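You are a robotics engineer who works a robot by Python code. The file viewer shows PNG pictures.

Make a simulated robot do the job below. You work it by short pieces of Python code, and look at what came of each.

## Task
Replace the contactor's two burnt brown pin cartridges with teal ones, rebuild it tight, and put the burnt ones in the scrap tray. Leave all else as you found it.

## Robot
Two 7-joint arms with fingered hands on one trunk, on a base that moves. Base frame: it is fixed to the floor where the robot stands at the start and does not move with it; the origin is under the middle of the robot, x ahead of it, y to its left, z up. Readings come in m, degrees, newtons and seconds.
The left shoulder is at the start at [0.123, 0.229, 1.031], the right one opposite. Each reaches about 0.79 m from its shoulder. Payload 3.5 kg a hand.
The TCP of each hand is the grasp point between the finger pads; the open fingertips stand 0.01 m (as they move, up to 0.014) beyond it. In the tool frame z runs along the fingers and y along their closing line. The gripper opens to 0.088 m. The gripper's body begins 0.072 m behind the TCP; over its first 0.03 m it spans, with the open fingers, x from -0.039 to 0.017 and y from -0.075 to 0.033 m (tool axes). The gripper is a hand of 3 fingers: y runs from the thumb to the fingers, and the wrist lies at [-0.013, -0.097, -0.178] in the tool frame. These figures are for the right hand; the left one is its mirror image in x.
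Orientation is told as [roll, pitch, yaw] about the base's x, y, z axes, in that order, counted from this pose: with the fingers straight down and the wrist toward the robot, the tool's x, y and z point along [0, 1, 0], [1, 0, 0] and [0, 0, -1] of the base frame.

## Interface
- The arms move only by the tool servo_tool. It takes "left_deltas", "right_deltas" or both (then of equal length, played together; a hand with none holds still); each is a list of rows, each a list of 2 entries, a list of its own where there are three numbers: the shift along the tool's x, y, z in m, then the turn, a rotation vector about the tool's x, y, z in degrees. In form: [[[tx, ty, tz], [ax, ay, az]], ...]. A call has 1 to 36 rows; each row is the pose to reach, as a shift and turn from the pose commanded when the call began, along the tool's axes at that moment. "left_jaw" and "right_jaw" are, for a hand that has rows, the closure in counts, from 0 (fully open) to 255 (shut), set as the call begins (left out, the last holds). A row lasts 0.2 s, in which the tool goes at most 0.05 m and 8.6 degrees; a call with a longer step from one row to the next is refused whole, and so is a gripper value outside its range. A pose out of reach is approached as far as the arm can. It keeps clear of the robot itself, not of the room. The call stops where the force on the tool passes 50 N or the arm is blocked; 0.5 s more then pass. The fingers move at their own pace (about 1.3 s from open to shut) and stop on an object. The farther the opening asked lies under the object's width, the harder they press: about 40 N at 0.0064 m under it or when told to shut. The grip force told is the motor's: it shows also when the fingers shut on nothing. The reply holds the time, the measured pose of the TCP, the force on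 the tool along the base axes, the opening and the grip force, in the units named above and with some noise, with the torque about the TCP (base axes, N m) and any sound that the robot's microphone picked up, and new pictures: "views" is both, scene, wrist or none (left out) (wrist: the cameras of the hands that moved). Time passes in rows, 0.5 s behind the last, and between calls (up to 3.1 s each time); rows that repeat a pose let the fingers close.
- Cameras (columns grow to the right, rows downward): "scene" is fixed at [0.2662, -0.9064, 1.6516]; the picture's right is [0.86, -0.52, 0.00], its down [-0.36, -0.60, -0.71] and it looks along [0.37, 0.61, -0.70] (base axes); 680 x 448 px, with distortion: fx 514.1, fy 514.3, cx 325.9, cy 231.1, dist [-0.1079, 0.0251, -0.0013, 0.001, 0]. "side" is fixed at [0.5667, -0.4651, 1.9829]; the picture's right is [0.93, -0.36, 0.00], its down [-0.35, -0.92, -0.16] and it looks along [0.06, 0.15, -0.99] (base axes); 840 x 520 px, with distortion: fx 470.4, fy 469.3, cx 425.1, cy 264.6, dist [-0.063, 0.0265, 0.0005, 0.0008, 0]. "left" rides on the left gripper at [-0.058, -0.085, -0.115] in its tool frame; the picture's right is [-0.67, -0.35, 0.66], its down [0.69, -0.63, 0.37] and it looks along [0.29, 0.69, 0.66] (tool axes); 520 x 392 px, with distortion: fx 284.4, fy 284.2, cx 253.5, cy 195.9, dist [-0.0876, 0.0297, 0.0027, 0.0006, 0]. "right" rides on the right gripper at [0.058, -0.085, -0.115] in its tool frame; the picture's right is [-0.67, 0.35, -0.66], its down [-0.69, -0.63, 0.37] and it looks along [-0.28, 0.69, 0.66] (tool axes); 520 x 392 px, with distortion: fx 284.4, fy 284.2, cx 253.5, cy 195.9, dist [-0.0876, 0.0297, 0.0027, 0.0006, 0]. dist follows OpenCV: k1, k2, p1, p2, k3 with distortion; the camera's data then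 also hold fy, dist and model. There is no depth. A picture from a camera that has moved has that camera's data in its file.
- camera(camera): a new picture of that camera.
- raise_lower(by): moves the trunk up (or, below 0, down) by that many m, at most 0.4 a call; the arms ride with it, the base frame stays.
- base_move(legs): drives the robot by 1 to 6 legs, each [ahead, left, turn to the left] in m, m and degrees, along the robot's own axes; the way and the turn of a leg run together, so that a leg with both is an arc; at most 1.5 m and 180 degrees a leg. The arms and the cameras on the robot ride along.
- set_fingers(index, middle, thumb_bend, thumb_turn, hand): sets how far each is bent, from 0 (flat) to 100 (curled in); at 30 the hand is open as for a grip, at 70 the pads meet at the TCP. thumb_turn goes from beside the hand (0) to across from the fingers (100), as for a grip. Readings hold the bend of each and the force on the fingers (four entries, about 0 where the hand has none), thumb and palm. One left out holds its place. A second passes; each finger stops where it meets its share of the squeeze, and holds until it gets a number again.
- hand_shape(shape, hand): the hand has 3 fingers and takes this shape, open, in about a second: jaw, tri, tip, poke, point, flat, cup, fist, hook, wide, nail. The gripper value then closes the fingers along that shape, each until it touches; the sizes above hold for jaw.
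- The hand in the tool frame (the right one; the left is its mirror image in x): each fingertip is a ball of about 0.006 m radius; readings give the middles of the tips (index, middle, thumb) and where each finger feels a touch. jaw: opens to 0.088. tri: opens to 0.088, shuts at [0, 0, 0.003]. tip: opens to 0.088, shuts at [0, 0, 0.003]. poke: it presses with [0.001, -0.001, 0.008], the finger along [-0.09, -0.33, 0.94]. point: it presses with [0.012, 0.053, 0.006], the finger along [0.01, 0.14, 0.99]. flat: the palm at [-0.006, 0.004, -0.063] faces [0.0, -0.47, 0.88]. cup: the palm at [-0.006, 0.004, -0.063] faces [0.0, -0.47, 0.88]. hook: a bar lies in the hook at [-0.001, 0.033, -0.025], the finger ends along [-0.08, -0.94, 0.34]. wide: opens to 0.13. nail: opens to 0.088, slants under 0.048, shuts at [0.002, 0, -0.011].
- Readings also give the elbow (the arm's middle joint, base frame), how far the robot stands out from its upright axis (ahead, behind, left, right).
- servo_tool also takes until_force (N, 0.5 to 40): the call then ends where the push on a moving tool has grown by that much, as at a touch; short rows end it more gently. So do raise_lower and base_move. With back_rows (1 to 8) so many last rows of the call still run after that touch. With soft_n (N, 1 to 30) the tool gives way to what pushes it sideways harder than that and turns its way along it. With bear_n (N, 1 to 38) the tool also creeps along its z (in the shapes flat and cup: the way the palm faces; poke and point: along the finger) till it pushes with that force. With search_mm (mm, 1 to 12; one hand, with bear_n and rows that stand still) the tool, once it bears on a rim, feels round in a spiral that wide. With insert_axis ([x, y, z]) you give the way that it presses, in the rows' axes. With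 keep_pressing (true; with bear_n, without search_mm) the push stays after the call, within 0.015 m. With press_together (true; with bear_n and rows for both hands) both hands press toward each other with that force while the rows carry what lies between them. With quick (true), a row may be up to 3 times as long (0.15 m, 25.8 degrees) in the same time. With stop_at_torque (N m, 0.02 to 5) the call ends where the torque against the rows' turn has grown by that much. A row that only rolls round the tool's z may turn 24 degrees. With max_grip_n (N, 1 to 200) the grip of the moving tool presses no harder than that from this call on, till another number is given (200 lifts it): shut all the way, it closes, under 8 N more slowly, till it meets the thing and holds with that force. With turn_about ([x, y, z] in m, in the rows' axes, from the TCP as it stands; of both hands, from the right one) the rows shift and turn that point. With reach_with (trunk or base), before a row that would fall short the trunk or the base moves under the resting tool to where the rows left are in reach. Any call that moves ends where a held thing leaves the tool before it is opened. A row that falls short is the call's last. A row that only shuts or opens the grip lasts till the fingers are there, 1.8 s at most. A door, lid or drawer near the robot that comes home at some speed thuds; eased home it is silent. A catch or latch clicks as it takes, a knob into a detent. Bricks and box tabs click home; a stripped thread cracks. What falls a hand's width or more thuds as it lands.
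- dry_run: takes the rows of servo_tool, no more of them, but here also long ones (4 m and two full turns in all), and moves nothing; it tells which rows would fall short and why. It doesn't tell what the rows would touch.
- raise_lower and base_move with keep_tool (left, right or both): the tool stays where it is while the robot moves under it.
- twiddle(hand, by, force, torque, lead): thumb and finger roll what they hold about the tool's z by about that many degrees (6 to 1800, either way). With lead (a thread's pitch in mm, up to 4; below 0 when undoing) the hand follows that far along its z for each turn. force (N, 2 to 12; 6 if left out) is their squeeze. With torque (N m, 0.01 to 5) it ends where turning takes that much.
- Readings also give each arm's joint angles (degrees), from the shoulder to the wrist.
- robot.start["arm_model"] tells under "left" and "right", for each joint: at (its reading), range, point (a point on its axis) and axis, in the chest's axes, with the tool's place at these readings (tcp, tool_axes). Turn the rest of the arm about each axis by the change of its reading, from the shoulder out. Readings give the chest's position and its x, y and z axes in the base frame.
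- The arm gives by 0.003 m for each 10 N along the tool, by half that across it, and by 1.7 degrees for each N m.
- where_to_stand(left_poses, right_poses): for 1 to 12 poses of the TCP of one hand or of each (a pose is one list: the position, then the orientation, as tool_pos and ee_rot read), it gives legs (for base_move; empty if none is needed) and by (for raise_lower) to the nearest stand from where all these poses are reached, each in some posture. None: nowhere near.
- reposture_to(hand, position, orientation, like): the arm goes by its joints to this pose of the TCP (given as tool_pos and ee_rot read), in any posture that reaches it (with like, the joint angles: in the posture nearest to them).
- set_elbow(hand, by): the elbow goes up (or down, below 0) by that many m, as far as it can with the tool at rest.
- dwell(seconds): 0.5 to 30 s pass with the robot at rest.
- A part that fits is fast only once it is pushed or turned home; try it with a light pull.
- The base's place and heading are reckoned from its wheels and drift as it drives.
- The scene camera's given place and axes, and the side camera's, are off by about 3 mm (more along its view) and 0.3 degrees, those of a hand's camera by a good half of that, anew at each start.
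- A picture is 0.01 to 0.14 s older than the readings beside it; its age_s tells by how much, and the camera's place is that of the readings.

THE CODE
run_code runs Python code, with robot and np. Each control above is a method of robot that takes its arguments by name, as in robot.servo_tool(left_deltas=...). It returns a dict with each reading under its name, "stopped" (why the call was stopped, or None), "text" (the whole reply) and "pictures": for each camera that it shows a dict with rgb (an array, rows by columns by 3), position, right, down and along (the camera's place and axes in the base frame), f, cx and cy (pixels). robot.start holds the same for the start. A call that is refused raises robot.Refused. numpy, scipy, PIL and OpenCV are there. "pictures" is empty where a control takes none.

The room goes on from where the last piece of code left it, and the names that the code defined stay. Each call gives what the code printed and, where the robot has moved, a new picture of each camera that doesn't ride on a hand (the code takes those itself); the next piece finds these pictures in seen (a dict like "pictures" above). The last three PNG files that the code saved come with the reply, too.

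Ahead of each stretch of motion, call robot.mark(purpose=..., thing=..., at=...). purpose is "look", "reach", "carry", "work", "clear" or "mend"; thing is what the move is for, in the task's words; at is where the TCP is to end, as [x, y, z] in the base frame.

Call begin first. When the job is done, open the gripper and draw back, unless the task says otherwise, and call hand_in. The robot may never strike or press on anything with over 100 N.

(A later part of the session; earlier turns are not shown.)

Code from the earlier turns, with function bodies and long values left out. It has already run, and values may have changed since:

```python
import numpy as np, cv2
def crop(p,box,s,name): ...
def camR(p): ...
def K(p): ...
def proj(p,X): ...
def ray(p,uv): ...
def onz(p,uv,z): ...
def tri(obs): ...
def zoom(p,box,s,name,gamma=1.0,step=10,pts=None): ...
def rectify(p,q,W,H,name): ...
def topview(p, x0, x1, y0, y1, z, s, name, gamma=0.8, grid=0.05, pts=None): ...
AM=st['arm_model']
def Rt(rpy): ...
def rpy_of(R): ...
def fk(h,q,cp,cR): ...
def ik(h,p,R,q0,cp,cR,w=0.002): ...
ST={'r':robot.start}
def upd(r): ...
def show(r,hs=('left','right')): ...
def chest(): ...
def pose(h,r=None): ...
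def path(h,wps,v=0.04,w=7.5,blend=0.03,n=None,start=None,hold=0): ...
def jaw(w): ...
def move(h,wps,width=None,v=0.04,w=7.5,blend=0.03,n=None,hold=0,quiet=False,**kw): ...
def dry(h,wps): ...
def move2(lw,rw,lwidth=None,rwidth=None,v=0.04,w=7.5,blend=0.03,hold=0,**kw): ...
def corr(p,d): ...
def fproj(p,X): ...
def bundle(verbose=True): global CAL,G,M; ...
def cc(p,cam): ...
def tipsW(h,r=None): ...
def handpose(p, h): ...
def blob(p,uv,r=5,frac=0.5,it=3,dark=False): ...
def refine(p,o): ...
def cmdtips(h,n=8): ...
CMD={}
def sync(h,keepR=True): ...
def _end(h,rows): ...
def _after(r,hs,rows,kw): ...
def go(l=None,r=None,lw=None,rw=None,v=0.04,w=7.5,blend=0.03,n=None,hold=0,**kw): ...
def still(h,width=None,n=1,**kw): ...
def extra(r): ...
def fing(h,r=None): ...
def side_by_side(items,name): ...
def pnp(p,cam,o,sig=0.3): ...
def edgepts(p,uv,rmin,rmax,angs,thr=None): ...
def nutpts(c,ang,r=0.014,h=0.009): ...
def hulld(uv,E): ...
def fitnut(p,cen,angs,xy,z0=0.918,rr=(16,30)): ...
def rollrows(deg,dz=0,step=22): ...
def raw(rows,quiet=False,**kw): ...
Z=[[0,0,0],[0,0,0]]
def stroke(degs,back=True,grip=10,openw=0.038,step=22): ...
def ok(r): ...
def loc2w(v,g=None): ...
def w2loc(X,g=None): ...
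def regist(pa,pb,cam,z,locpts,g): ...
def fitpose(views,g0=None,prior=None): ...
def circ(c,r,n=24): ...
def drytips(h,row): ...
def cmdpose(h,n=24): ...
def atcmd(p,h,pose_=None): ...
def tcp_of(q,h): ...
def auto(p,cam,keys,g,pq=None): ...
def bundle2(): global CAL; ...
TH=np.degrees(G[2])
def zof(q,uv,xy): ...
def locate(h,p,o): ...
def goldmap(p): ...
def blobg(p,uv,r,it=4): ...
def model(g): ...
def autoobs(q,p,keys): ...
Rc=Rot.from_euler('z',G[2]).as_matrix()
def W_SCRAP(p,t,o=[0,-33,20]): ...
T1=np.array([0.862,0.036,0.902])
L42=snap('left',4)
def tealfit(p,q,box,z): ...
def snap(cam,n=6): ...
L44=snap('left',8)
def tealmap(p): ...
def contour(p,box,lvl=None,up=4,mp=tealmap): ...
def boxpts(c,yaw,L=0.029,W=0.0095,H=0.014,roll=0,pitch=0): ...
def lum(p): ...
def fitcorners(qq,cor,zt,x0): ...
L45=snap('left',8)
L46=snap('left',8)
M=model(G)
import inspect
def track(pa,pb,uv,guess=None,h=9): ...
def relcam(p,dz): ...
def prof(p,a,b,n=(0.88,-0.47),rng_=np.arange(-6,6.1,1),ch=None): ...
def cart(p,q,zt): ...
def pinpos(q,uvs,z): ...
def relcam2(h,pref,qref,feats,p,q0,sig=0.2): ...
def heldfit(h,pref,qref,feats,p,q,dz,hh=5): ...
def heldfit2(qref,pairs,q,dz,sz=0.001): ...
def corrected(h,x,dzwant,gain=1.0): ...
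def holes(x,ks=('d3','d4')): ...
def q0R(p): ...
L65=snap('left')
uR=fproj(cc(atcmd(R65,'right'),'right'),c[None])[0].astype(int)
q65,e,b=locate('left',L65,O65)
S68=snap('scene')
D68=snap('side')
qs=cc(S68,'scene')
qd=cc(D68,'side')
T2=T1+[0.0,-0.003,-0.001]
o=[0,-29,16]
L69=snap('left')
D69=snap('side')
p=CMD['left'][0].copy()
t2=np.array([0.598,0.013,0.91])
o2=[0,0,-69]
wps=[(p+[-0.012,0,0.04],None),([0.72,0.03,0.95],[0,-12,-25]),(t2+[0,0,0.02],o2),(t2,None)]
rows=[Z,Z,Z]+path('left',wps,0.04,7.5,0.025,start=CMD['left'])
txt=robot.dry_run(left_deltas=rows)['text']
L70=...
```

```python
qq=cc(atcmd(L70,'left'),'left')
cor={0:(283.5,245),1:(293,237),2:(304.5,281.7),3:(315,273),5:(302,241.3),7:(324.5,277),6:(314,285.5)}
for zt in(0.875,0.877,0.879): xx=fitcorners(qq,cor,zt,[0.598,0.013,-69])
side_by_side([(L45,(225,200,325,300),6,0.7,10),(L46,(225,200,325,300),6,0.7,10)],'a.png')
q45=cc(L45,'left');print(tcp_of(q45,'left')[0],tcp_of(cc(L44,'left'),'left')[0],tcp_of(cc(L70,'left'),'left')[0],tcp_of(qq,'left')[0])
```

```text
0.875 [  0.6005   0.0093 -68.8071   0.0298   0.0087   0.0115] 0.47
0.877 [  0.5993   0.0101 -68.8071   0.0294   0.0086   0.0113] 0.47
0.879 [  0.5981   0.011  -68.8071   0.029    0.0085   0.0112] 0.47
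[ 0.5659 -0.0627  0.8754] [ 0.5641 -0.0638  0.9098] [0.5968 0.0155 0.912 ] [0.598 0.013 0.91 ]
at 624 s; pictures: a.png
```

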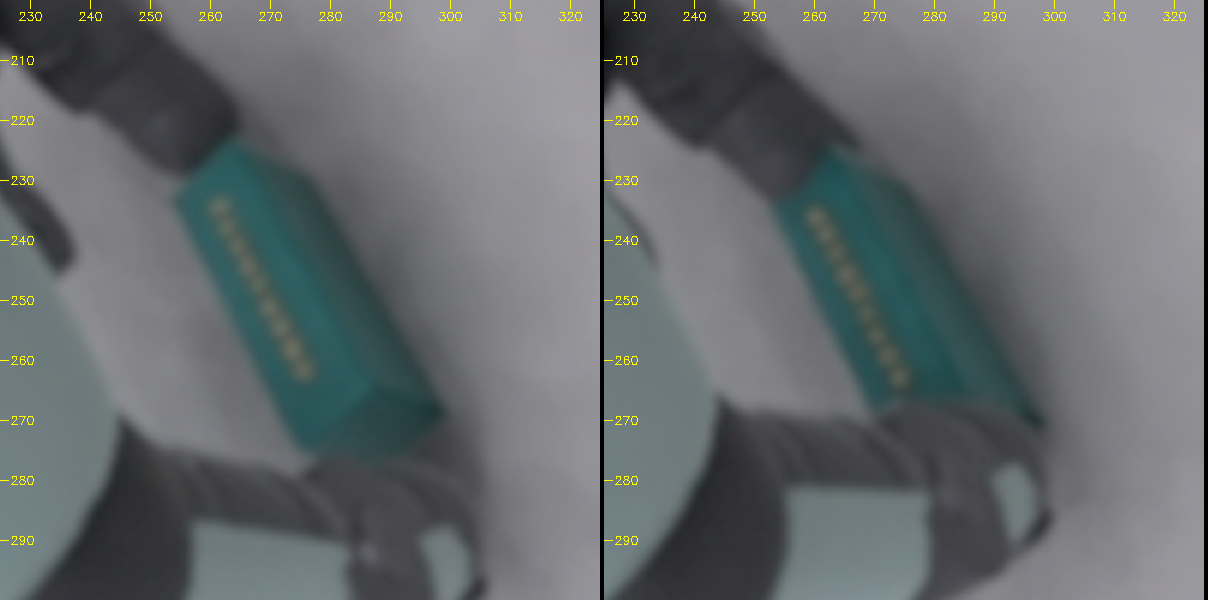

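```python
t=np.array([0.5998,0.0098,0.8775])
robot.mark(purpose='reach',thing='teal cartridge',at=t.tolist())
r=go(l=[(t+[0,0,0.018],[0,0,-68.8]),(t,None)],v=0.008,blend=0.008,lw=0.038,max_grip_n=8)
L71=snap('left');fing('left')
side_by_side([(L46,(225,200,325,300),6,0.7,5),(L71,(225,200,325,300),6,0.7,5)],'a.png')
```

```text
t 626.7 stopped: None
  left [0.5966, 0.0107, 0.8779] [-0.2, 0.3, -68.8] F [0.5, 0.4, -0.1] T [0.02, 0.0, -0.01] w 0.0374 g 0.1 q [100.2, 81.2, -122.3, 70.0, -32.7, 66.0, 65.7]
   >> right_touch: [[0.0046, 0.0208, 0.0023], [-0.0098, 0.0199, 0.0049], [-0.0012, -0.023, 0.0018]]
   cmd {'left': array([0.5998, 0.0098, 0.8775])}
   left tips [[0.0, 0.0242, 0.003], [0.0067, -0.0028, -0.0404], [-0.0007, -0.026, 0.0025]] ff [0.0, 0.0, 0.0, 0.0, 0.0, 0.1] bend [53.0, 93.0, 53.0, 100.0]
at 627 s; pictures: scene, side, a.png
```

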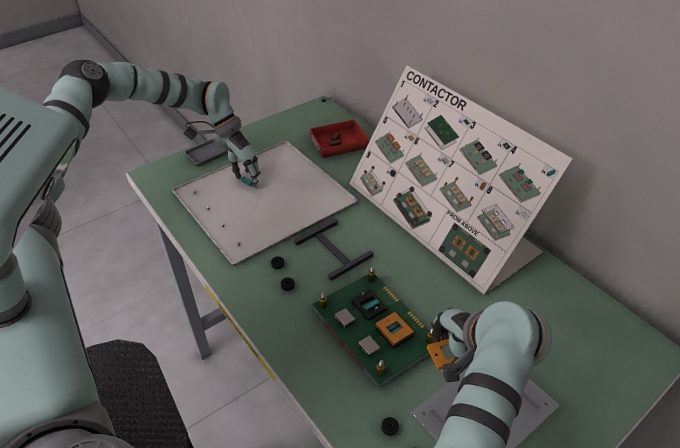

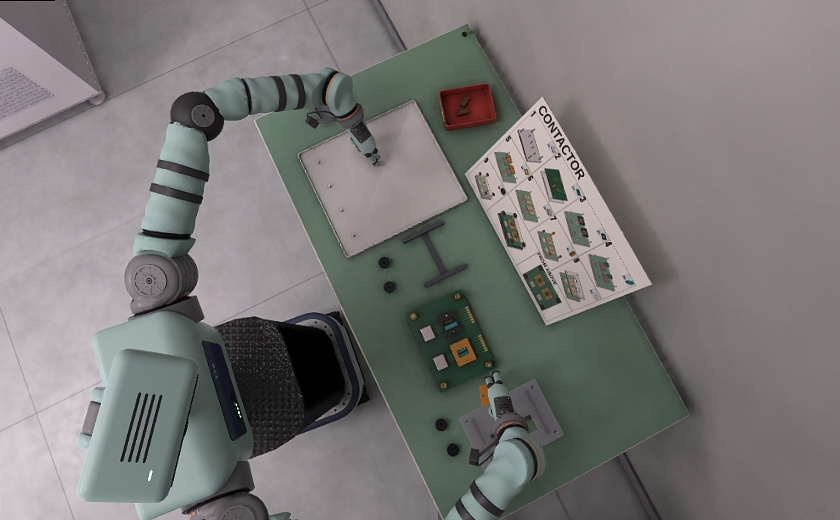

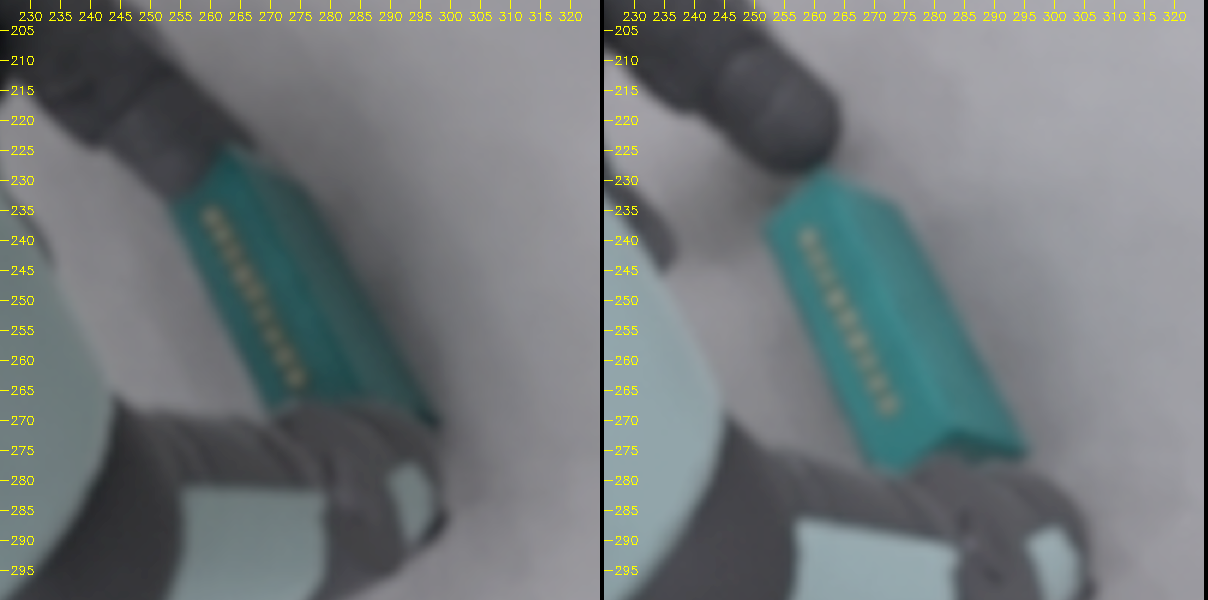

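```python
qq=cc(atcmd(L71,'left'),'left')
for z in (0.876,0.8775,0.879):
    A=[onz(qq,uv,z) for uv in[(258.8,239.5),(273,268.3)]];B=[onz(qq,uv,z) for uv in[(260.2,235.8),(274.2,263.5)]]
    d=A[0]-A[1];d2=B[0]-B[1];off=(A[0]+A[1]-B[0]-B[1])/2
    print(z,off.round(4),np.linalg.norm(d).round(4),np.linalg.norm(d2).round(4),np.degrees(np.arctan2(d[1],d[0])).round(1),np.degrees(np.arctan2(d2[1],d2[0])).round(1))
dy=np.degrees(np.arctan2(d[1],d[0])-np.arctan2(d2[1],d2[0]))
t=CMD['left'][0]+off
r=go(l=[(t,[0,0,-68.8+np.clip(dy,-1,1)*0.5])],n=2)
L72=snap('left')
side_by_side([(L46,(225,200,325,300),6,0.7,5),(L72,(225,200,325,300),6,0.7,5)],'a.png')
```

```text
0.876 [0.0012 0.002  0.    ] 0.0204 0.0199 -68.6 -68.5
0.8775 [0.0012 0.002  0.    ] 0.0201 0.0197 -68.6 -68.5
0.879 [0.0012 0.002  0.    ] 0.0198 0.0194 -68.6 -68.5
t 627.4 stopped: None
  left [0.5987, 0.0115, 0.8781] [-0.2, 0.3, -68.7] F [0.2, -0.7, -0.7] T [0.01, -0.02, 0.01] w 0.0374 g 0.0 q [100.0, 81.0, -122.2, 69.4, -32.6, 66.4, 65.4]
   >> right_touch: [[0.0044, 0.0212, 0.0029], [-0.0097, 0.02, 0.004], [-0.0011, -0.0231, 0.0021]]
   cmd {'left': array([0.601 , 0.0118, 0.8775])}
at 627 s; pictures: scene, side, a.png
```

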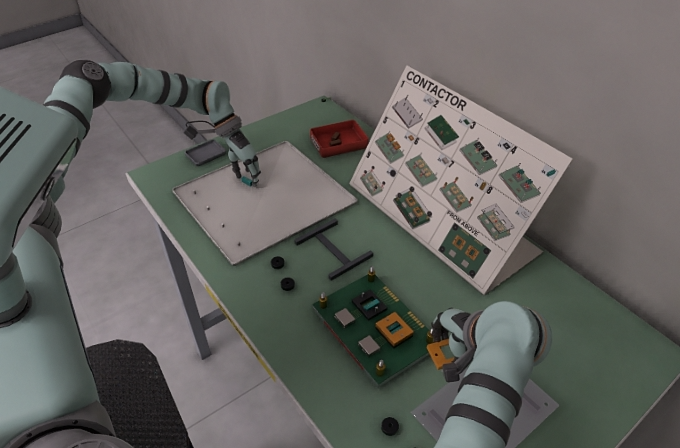

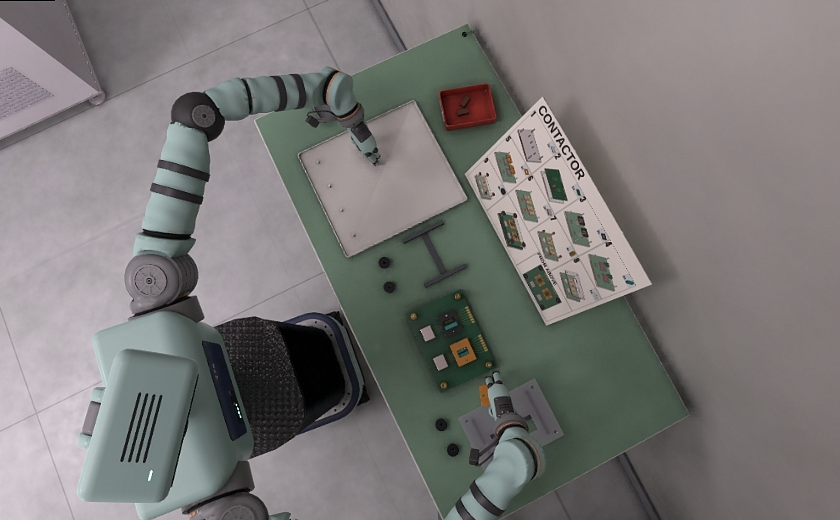

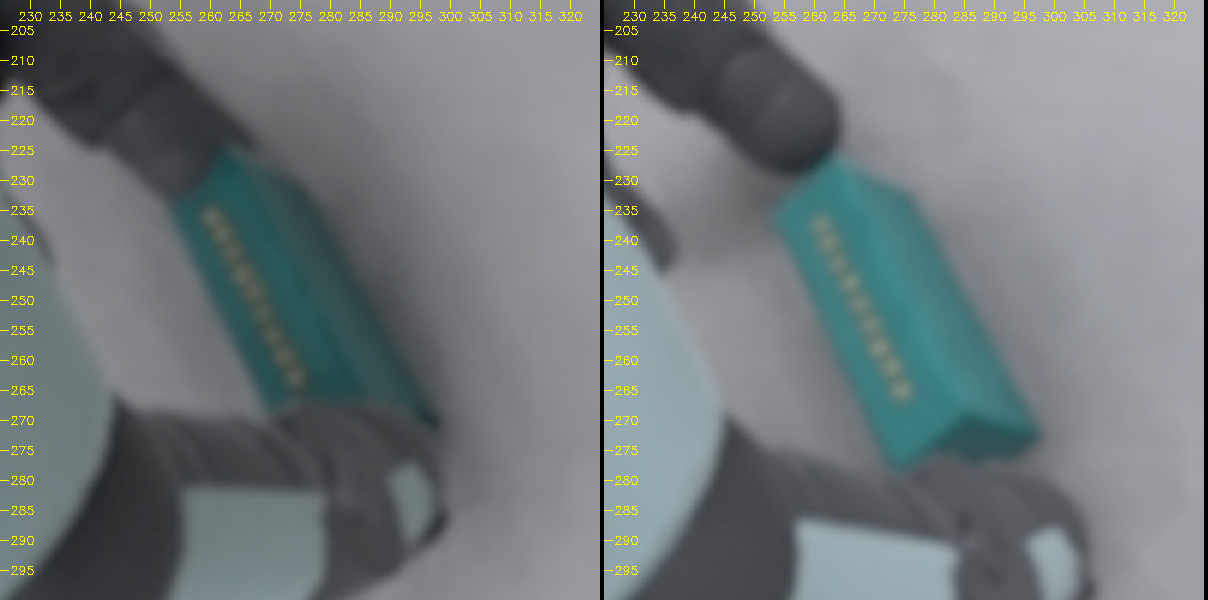

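```python
r=still('left',0,2,max_grip_n=8);fing('left')
L73=snap('left')
side_by_side([(L46,(225,200,325,300),6,0.7,5),(L73,(225,200,325,300),6,0.7,5)],'a.png')
p=CMD['left'][0].copy()
pk=loc2w([0.0133,0.0419,0]);print(pk)
tt=np.array([pk[0]-0.0007,pk[1]-0.0005,0.902])
wps=[(p+[0,0,0.06],None),([0.61,-0.2,0.95],[0,0,-30]),(tt+[0,0.01,0.04],[0,0,TH]),(tt+[0,0,0.025],None),(tt,None)]
rows=path('left',wps,0.04,7.5,0.02,start=CMD['left']);print(len(rows));print(robot.dry_run(left_deltas=rows)['text'])
```

```text
t 628.8 stopped: None
  left [0.5986, 0.0116, 0.878] [-0.2, 0.3, -68.7] F [-0.3, -1.3, 0.3] T [0.01, 0.03, 0.0] w 0.0248 g 8.8 q [100.0, 81.0, -122.2, 69.4, -32.6, 66.4, 65.4]
   >> left_mean force: [0.01, 0.14, 0.05]
   >> left_touch: [[-0.0003, 0.0136, 0.0028], -, [-0.0001, -0.0158, 0.0017]]
   >> right_mean force: [-0.08, 0.09, -0.29]
   >> right_touch: [[0.0052, 0.0209, 0.0027], [-0.0104, 0.021, 0.0037], [-0.0007, -0.0233, 0.0017]]
   left tips [[-0.0004, 0.0186, 0.003], [0.0062, -0.0033, -0.0445], [0.0006, -0.0198, 0.0014]] ff [8.0, 0.0, 0.1, 0.1, 7.9, 0.0] bend [59.0, 98.0, 58.0, 100.0]
[ 0.6349 -0.4419  0.    ]
16
left hand would fall short: row 10, 11, 12, 13, 14, 15, 16 (row 10: joint 5, 7 at its end (1 is at the shoulder); short by 0.033 m and 5.0 degrees; another posture of the arm reaches the last pose; with reach_with the robot looks for a place from which the rows are in reach)
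left fingertips at the last pose, as now bent (base frame): [[0.652, -0.441, 0.899], [0.631, -0.435, 0.948], [0.614, -0.443, 0.9]]
at 629 s; pictures: scene, side, a.png
```

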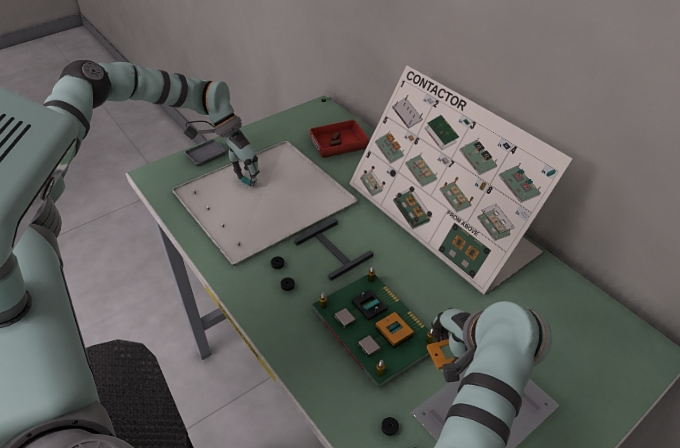

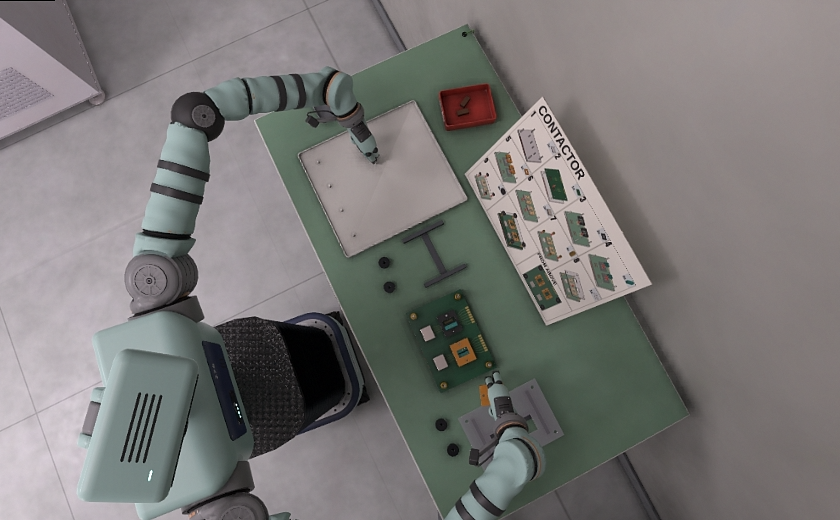

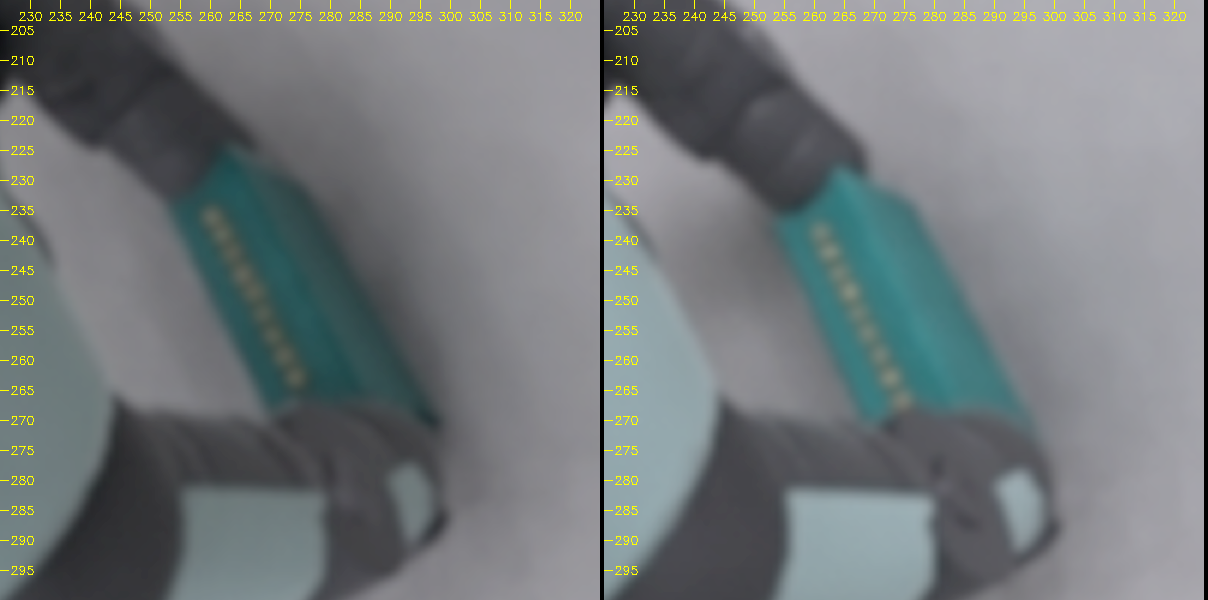

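```python
print(AM['left']['range'])
cp,cR=chest()
qa=np.array(ST['r']['left_joint angles'])
q1=ik('left',p+[0,0,0.06],CMD['left'][1],qa,cp,cR)[0];print(q1.round(0))
for name,qb in(('LW',np.array([111.6,76.0,-105.9,114.2,85.8,-45.3,60.3])),('hover',np.array([118,31,-105,88,92,-73,118.]))):
    print(name)
    for s in np.linspace(0,1,9):
        pp,RR,pts=fk('left',q1+(qb-q1)*s,cp,cR);print(round(s,2),pp.round(3),rpy_of(RR).round(0))
```

```text
[[-66.0, 170.0], [-23.0, 147.0], [-147.0, 147.0], [2.0, 144.0], [-164.0, 164.0], [-164.0, 164.0], [-172.0, 172.0]]
[ 75.  86. -72.  70. -68.  83.  80.]
LW
0.0 [0.601 0.012 0.937] [  0.  -0. -69.]
0.12 [ 0.641 -0.061  0.968] [  8. -14. -72.]
0.25 [ 0.671 -0.121  1.004] [ 14. -26. -72.]
0.38 [ 0.692 -0.166  1.035] [ 16. -36. -67.]
0.5 [ 0.706 -0.195  1.052] [ 12. -40. -56.]
0.62 [ 0.71  -0.212  1.047] [  5. -39. -43.]
0.75 [ 0.696 -0.222  1.022] [ -0. -31. -32.]
0.88 [ 0.66  -0.226  0.985] [ -1. -17. -26.]
1.0 [ 0.6   -0.223  0.949] [ -0.   0. -25.]
hover
0.0 [0.601 0.012 0.937] [  0.  -0. -69.]
0.12 [ 0.665 -0.092  0.962] [  5. -16. -67.]
0.25 [ 0.713 -0.185  0.999] [  3. -30. -61.]
0.38 [ 0.745 -0.263  1.03 ] [ -6. -39. -47.]
0.5 [ 0.763 -0.327  1.044] [-18. -40. -30.]
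0.62 [ 0.764 -0.378  1.034] [-25. -32. -15.]
0.75 [ 0.743 -0.415  1.005] [-24. -21.  -6.]
0.88 [ 0.701 -0.433  0.967] [-16.  -9.   0.]
1.0 [ 0.642 -0.428  0.935] [-1. -0.  6.]
at 629 s; pictures: none, as the robot has not moved
```

```python
def route(mid,om,mid2=([0.64,-0.30,0.955],[0,-6,-10])):
    return [(p+[0,0,0.04],None),(mid,om),mid2,(tt+[0,0.005,0.04],[0,0,TH]),(tt+[0,0,0.025],None),(tt,None)]
good=[]
for mid,om in [([0.63,-0.08,0.95],[0,-10,-35]),([0.66,-0.08,0.95],[0,-15,-30]),([0.68,-0.08,0.95],[0,-20,-25]),([0.70,-0.06,0.96],[0,-22,-20]),([0.68,-0.15,0.97],[0,-25,-45]),([0.66,-0.14,0.96],[0,-20,-40]),([0.70,-0.12,0.98],[0,-30,-35]),([0.70,-0.18,1.0],[8,-35,-50]),([0.64,-0.04,0.94],[0,-15,-10]),([0.64,-0.16,0.95],[0,-15,-60])]:
    rows=path('left',route(mid,om),0.04,7.5,0.02,start=CMD['left']);txt=robot.dry_run(left_deltas=rows)['text']
    print(mid,om,len(rows),txt.split('\n')[0][:150])
```

```text
[0.63, -0.08, 0.95] [0, -10, -35] 17 left hand would fall short: row 10, 11, 12, 13, 14, 15, 16, 17 (row 10: joint 5, 7 at its end (1 is at the shoulder); short by 0.019 m and 2.0 degrees
[0.66, -0.08, 0.95] [0, -15, -30] 18 every row is in reach
[0.68, -0.08, 0.95] [0, -20, -25] 19 every row is in reach
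[0.7, -0.06, 0.96] [0, -22, -20] 20 every row is in reach
[0.68, -0.15, 0.97] [0, -25, -45] 17 every row is in reach
[0.66, -0.14, 0.96] [0, -20, -40] 16 every row is in reach
[0.7, -0.12, 0.98] [0, -30, -35] 18 every row is in reach
[0.7, -0.18, 1.0] [8, -35, -50] 19 every row is in reach
[0.64, -0.04, 0.94] [0, -15, -10] 22 left hand would fall short: row 13, 14, 15, 16, 17, 18, 19, 20, 21, 22 (row 13: joint 5, 7 at its end (1 is at the shoulder); short by 0.041 m and 1.0
[0.64, -0.16, 0.95] [0, -15, -60] 18 every row is in reach
at 629 s; pictures: scene, side
```

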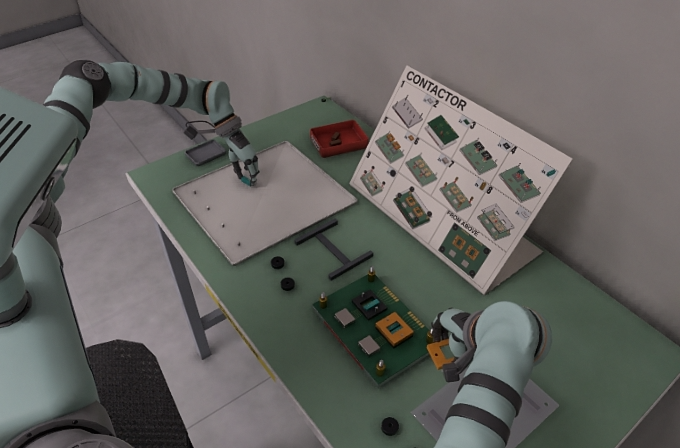

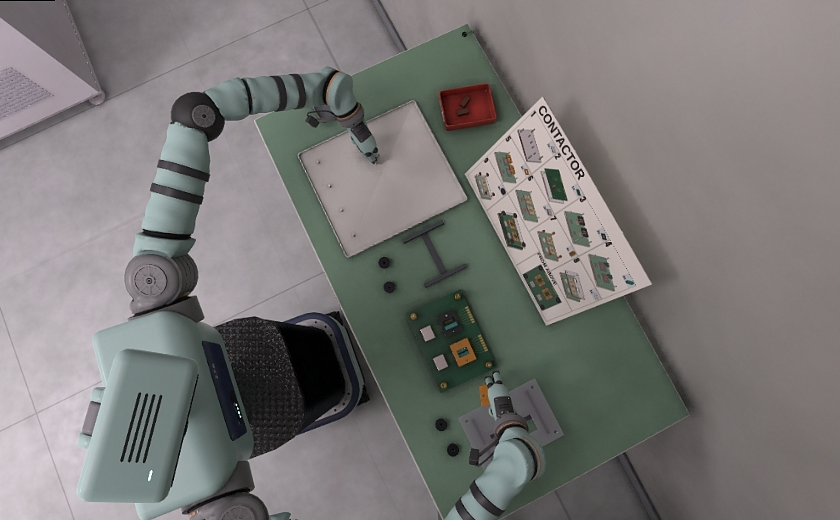

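```python
tt=np.array([pk[0]-0.0003,pk[1]-0.0005,0.910])
wps=[(p+[0,0,0.04],None),([0.68,-0.15,0.97],[0,-25,-45]),([0.645,-0.30,0.958],[0,-7,-10]),(tt+[0,0.005,0.035],[0,0,TH]),(tt+[0,0,0.02],None),(tt,None)]
rows=path('left',wps,0.036,7,0.02,start=CMD['left']);txt=robot.dry_run(left_deltas=rows)['text'];print(len(rows),txt)
if 'every row is in reach' in txt:
    robot.mark(purpose='carry',thing='teal cartridge',at=tt.tolist())
    r=raw({'left':rows});fing('left')
    L74=snap('left');R74=snap('right')
    side_by_side([(L74,(235,195,345,305),6,0.55,10),(R74,(uR[0]-35,uR[1]-45,uR[0]+45,uR[1]+30),8,0.6)],'a.png')
    zoom(L74,(230,0,520,392),3,'b.png',0.7,20,pts=fproj(cc(atcmd(L74,'left'),'left'),np.array([M[k] for k in M])))
```

```text
19 every row is in reach
left fingertips at the last pose, as now bent (base frame): [[0.652, -0.441, 0.907], [0.631, -0.435, 0.956], [0.614, -0.443, 0.908]]
t 633.1 stopped: None
  left [0.6352, -0.4444, 0.9111] [0.1, 0.3, 2.9] F [0.0, -0.3, 0.2] T [0.01, 0.06, -0.02] w 0.0247 g 7.8 q [131.7, 20.7, -126.5, 87.7, 97.3, -50.6, 117.0]
   >> left_touch: [[0.0008, 0.0155, 0.0029], -, [-0.0001, -0.0154, 0.0019]]
   >> right_touch: [[0.0045, 0.022, 0.0032], [-0.0091, 0.0206, 0.0039], [-0.0012, -0.0233, 0.0017]]
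   left tips [[-0.0004, 0.0186, 0.003], [0.0068, -0.0018, -0.0501], [-0.0004, -0.019, 0.0025]] ff [7.4, 0.0, 0.1, 0.0, 7.4, 0.1] bend [59.0, 100.0, 58.0, 100.0]
at 633 s; pictures: scene, side, a.png, b.png
```

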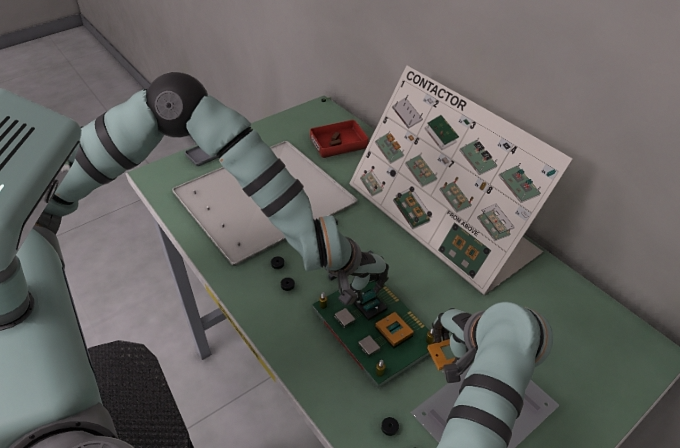

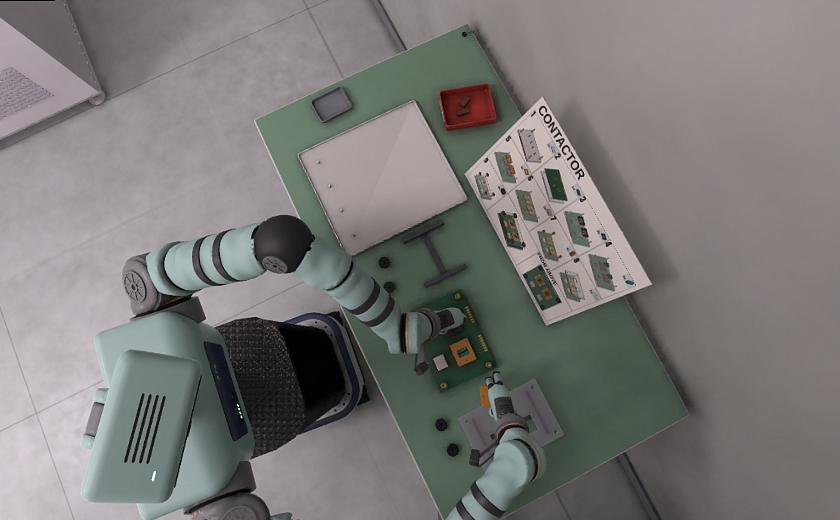

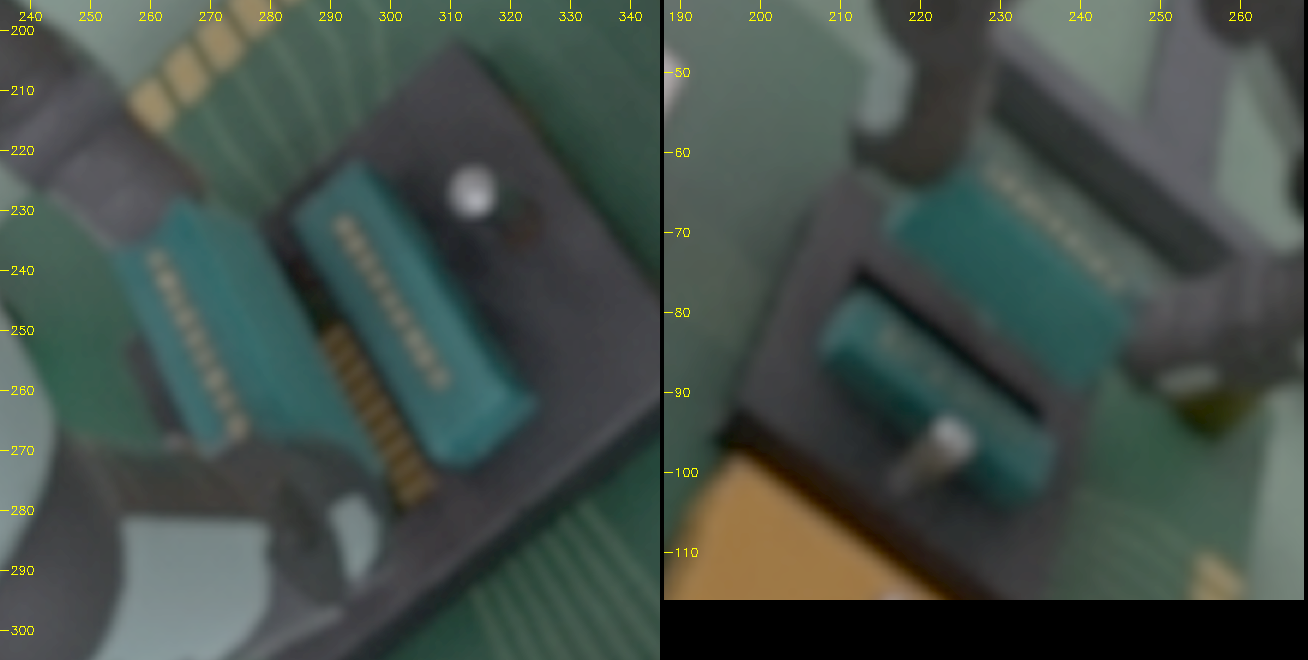

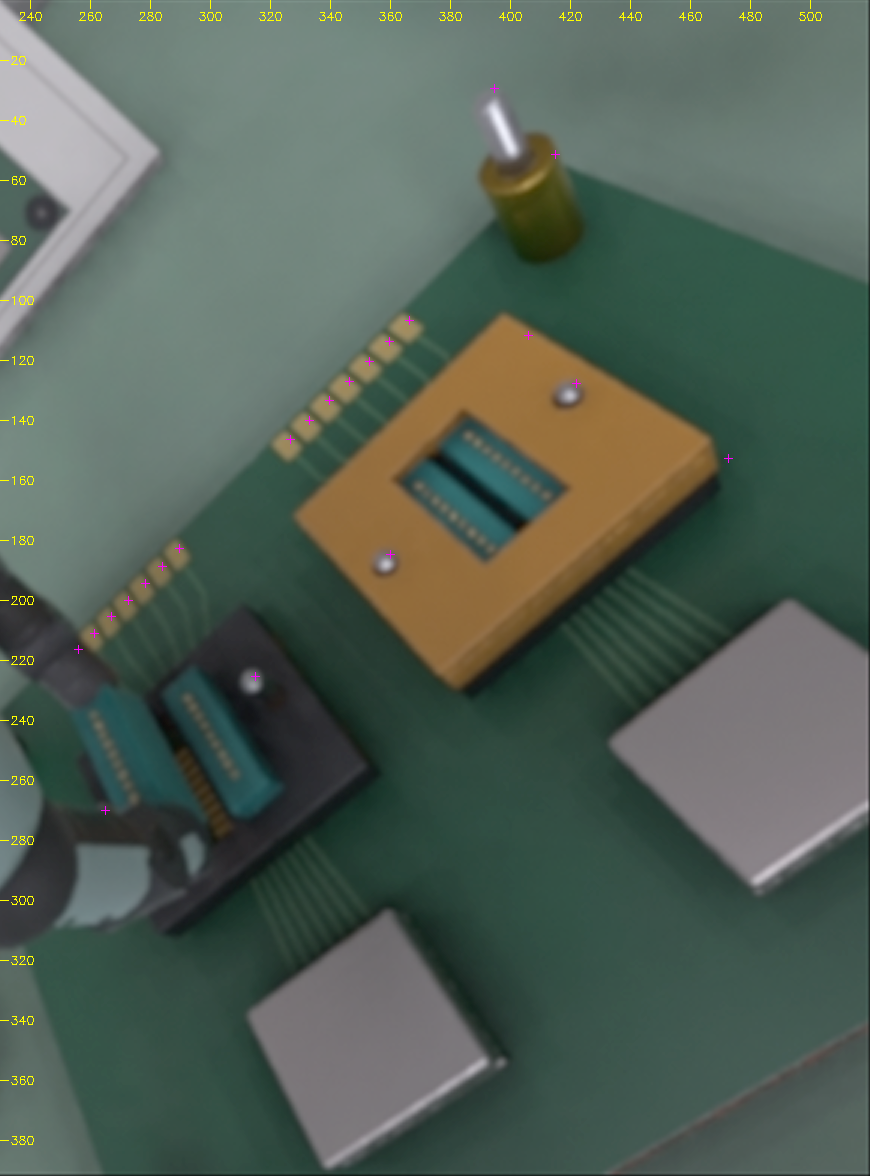

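```python
FX65=[((417.7,109),0.8954),((350.7,171.8),0.8954),((302.6,216.2),0.8954),((360,91),0.8765),((317.3,134.3),0.8765),((278.8,173.3),0.8765),((318.5,156),0.895),((394.5,82),0.895),((471,123),0.895),((433,236),0.889),((500,181),0.889),((352,299),0.889),((300,338),0.889),((344,246),0.8853),((302,190),0.8853),((280,222.5),0.892),((297,250.3),0.892)]
def q0L(p): return cc(atcmd(p,'left'),'left')
q74=relcam2('left',L65,q65,FX65,L74,q0L(L74))
tc=tcp_of(q74,'left')[0]
def heldpins(p,q,uvs=[(261,238.5),(274.3,266.3)],dz=0.0005):
    tc=tcp_of(q,'left')[0];P=[w2loc(onz(q,uv,tc[2]+dz)) for uv in uvs];d=P[0]-P[1]
    print('held',((P[0]+P[1])/2).round(4),'len',np.linalg.norm(d).round(4),'yaw',np.degrees(np.arctan2(d[1],d[0])).round(1));return (P[0]+P[1])/2,np.degrees(np.arctan2(d[1],d[0]))
heldpins(L74,q74)
zoom(R74,(100,20,300,200),5,'a.png',0.6,10,pts=fproj(cc(atcmd(R74,'right'),'right'),np.array([M[k] for k in M])))
side_by_side([(L74,(250,222,305,282),11,0.5,5),(R74,(210,55,255,100),14,0.5,5)],'b.png')
```

```text
tcp [ 0.6344 -0.444   0.9107] [-0.05 -0.25  3.02] res [0.1 0.2 0.2 0.2 0.2 0.1 0.1 0.1 0.4 0.2 0.1 0.  0.1 1.4 1.  0.2 0.4]
held [0.0112 0.0402 0.9112] len 0.0191 yaw -0.7
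at 633 s; pictures: a.png, b.png
```

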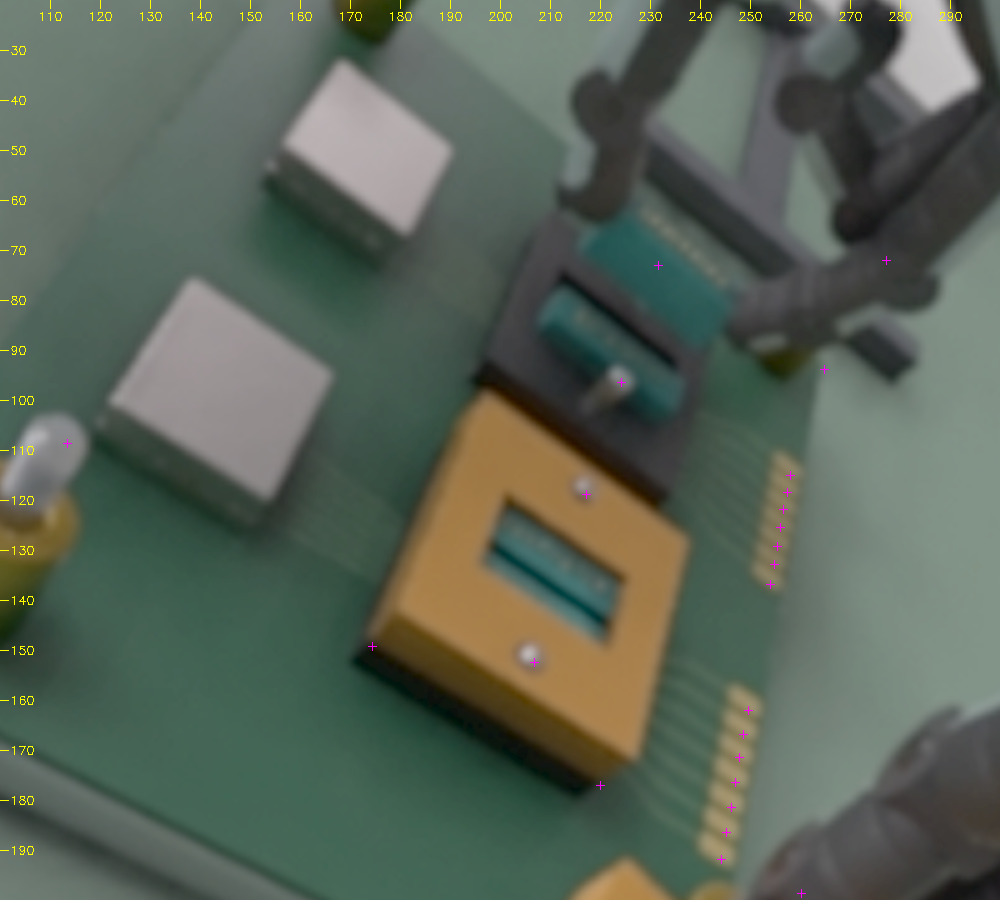

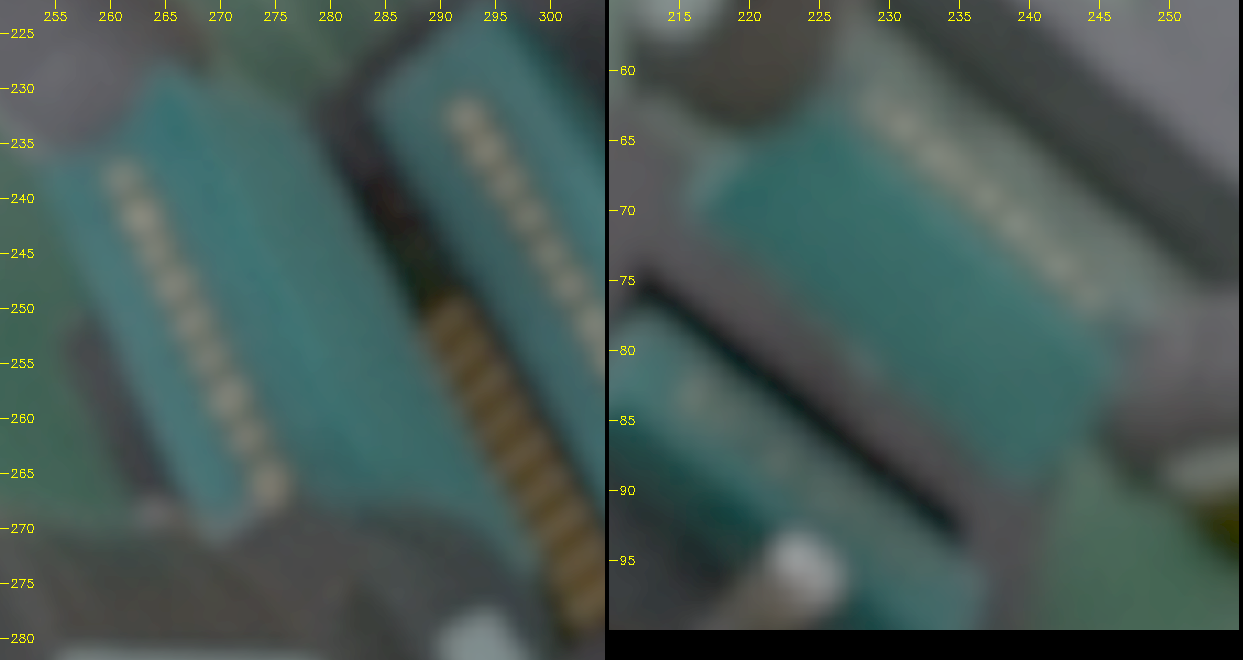

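```python
qr74=pnp(atcmd(R74,'right'),'right',{'D':(111,107.5),'d2':(223.7,95.5),'d3':(216.5,117.3),'d4':(206,151),'p1':(257.2,113),'p7':(253,135),'q1':(248.5,160)})
for a,b in[((261,238.3),(244.2,76)),((274.4,266.3),(229,62.5)),((277,233),(239.5,90)),((265,227.5),(246.5,80))]:
    X,e=tri([(q74,a),(qr74,b)]);print(w2loc(X).round(4),e)
# same for reference: burnt one just lifted, and neighbour
X,e=tri([(q74,(292.2,232.5)),(qr74,(231,95.5))]);print('nb pin',w2loc(X).round(4),e,pinpos(q74,[(292.2,232.5),(308.3,258.3)],0.892))
```

```text
pnp [ 0.0008  0.0001  0.0005 -0.0044 -0.0005  0.0018] 0.7
[0.0223 0.0408 0.9099] [array([-0.4, -0.3]), array([-0.3,  0. ])]
[0.003  0.041  0.9102] [array([-1. , -0.8]), array([-0.7, -0. ])]
[0.0274 0.0362 0.8972] [array([-0.7, -0.5]), array([-0.5,  0. ])]
[0.0247 0.0348 0.9116] [array([-0.6, -0.4]), array([-0.4,  0. ])]
nb pin [0.0239 0.0297 0.8909] [array([0.3, 0.2]), array([ 0.2, -0. ])] [array([0.0234, 0.0294]), array([0.0035, 0.0292])]
at 633 s; pictures: none, as the robot has not moved
```

```python
p=CMD['left'][0].copy();t=p+Rc@np.array([0.0016,0.0014,0]);t[2]=0.8995
robot.mark(purpose='carry',thing='teal cartridge',at=[t[0],t[1],0.8945])
r=go(l=[(t+[0,0,0.005],[0,0,TH+0.6]),(t,None)],v=0.004,blend=0.003)
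L75=snap('left');R75=snap('right')
q75=relcam2('left',L65,q65,FX65[:13]+FX65[15:],L75,q0L(L75))
uv=[track(L74,L75,u,h=4) for u in[(261.3,239),(274.2,266)]];print(uv)
heldpins(L75,q75,[uv[0]-[0.3,0.5],uv[1]+[0.1,0.3]],dz=-0.0002)
side_by_side([(L75,(240,200,330,290),7,0.5,5,[*fproj(q75,np.array([loc2w([x,y,0.8853]) for x in(-0.0015,0.0285) for y in(0.0371,0.0463)]))]),(R75,(200,55,255,110),11,0.5,5)],'a.png')
```

```text
t 634.4 stopped: None
  left [0.6363, -0.4419, 0.8998] [0.1, 0.3, 3.5] F [-0.2, -0.4, 0.8] T [-0.01, 0.04, 0.02] w 0.0247 g 8.1 q [130.5, 20.1, -127.1, 87.0, 96.3, -50.2, 117.9]
   >> left_touch: [[-0.0003, 0.0144, 0.0026], -, [-0.0002, -0.016, 0.0022]]
   >> right_touch: [[0.0052, 0.0204, 0.0032], [-0.008, 0.0222, 0.0037], [-0.0016, -0.0232, 0.0018]]
   cmd {'left': array([ 0.6361, -0.4409,  0.8995])}
tcp [ 0.6364 -0.442   0.9009] [-0.04 -0.18  3.54] res [0.1 0.2 0.2 0.1 0.1 0.  0.1 0.1 0.2 0.1 0.1 0.2 0.2 0.1 0.1]
[array([261.2571, 239.0232]), array([274.2251, 265.8846])]
held [0.0138 0.0424 0.9007] len 0.0192 yaw -0.0
at 634 s; pictures: scene, side, a.png
```

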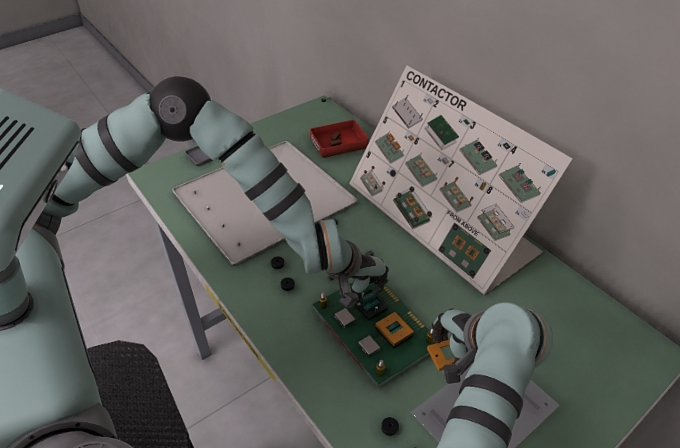

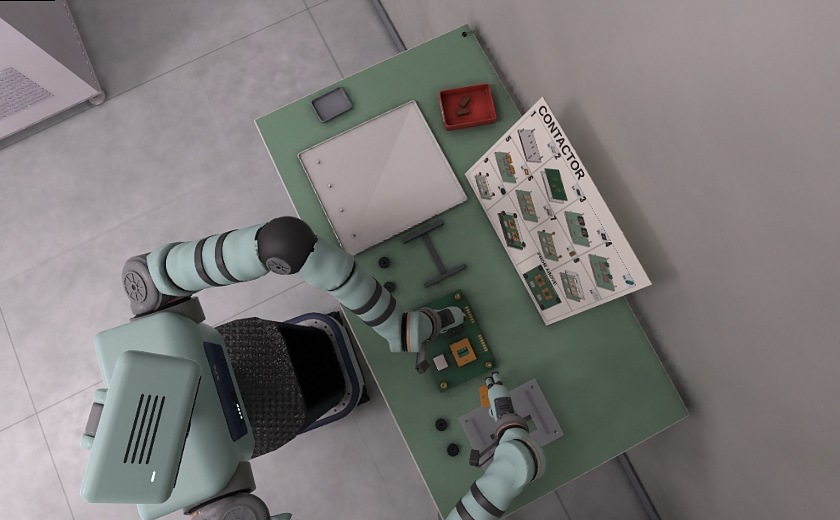

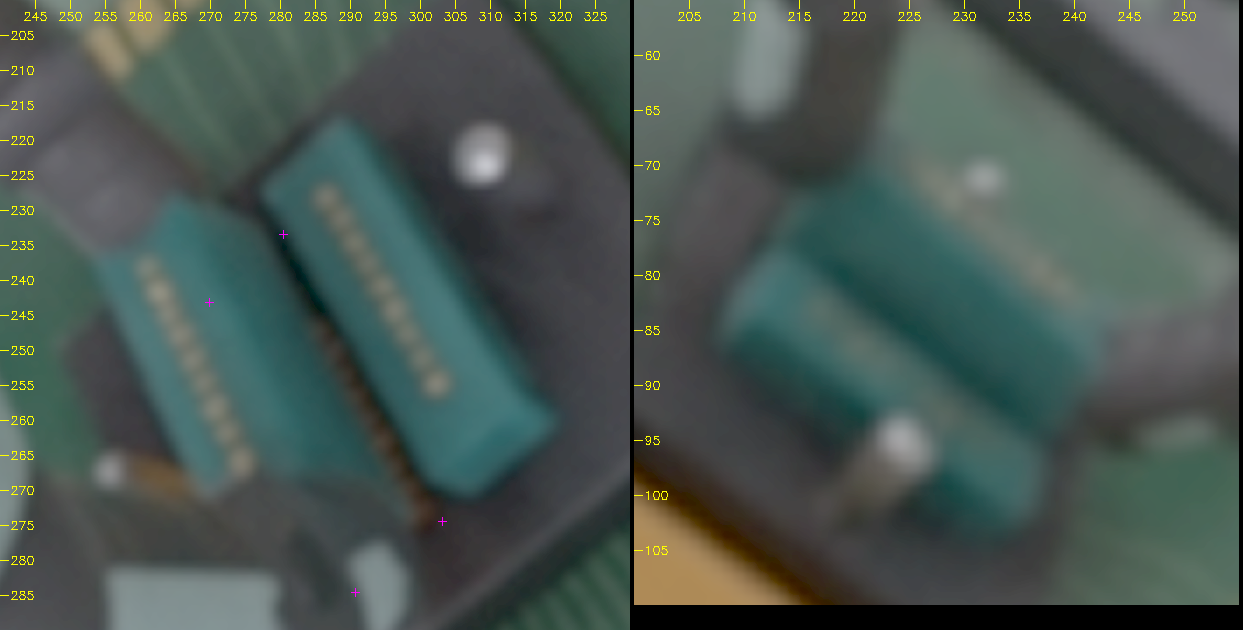

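```python
print([w2loc(onz(q75,u,0.8885)).round(4) for u in[(277,232.5),(298.3,274.5)]])
p=CMD['left'][0].copy();t=p+Rc@np.array([-0.0003,-0.0006,0])
r=go(l=[(t+[0,0,-0.0008],None),([t[0],t[1],0.8925],None)],v=0.0013,blend=0,until_force=3.5)
fing('left')
L76=snap('left');R76=snap('right')
q76=relcam2('left',L65,q65,FX65[:13]+FX65[15:],L76,q0L(L76))
uv=[track(L74,L76,u,h=4) for u in[(261.3,239),(274.2,266)]];print(uv)
heldpins(L76,q76,[uv[0]-[0.3,0.5],uv[1]+[0.1,0.3]],dz=-0.0002)
side_by_side([(L75,(245,205,325,290),7,0.5,5),(L76,(245,205,325,290),7,0.5,5)],'a.png')
side_by_side([(R75,(200,55,255,110),11,0.5,5),(R76,(200,55,255,110),11,0.5,5)],'b.png')
```

```text
[array([0.0283, 0.0374, 0.8885]), array([-0.0015,  0.0382,  0.8885])]
t 636.0 stopped: stopped in row 6 (left hand): the force on the tool changed by as much as was asked; the commanded pose now lies on the row's line, as far along as the tool got
  left [0.6351, -0.4427, 0.8998] [0.1, 0.4, 4.0] F [0.5, 1.1, 0.8] T [-0.02, -0.01, -0.01] w 0.0247 g 7.5 q [130.3, 19.6, -127.0, 86.8, 96.6, -50.7, 118.6]
   >> left_touch: [[0.0003, 0.0146, 0.0035], -, [0.0, -0.0152, 0.0021]]
   >> right_touch: [[0.0052, 0.0205, 0.003], [-0.0085, 0.0212, 0.003], [0.0016, -0.0232, 0.0021]]
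   >> stopped in row 6 (left hand): the force on the tool changed by as much as was asked; the commanded pose now lies on the row's line, as far along as the tool got
   cmd {'left': array([ 0.6353, -0.441 ,  0.8973])}
   left tips [[-0.0004, 0.0186, 0.003], [0.0068, -0.0018, -0.0501], [-0.0004, -0.019, 0.0025]] ff [8.1, 0.0, 0.1, 0.0, 8.1, 0.0] bend [59.0, 100.0, 58.0, 100.0]
tcp [ 0.6352 -0.4432  0.8985] [-0.03 -0.05  4.01] res [0.1 0.2 0.1 0.1 0.1 0.1 0.2 0.2 0.5 0.2 0.1 0.1 0.  0.5 3.8]
[array([260.731 , 238.8756]), array([273.4915, 265.6419])]
held [0.0129 0.0415 0.8983] len 0.0191 yaw 0.2
at 636 s; pictures: scene, side, a.png, b.png
```

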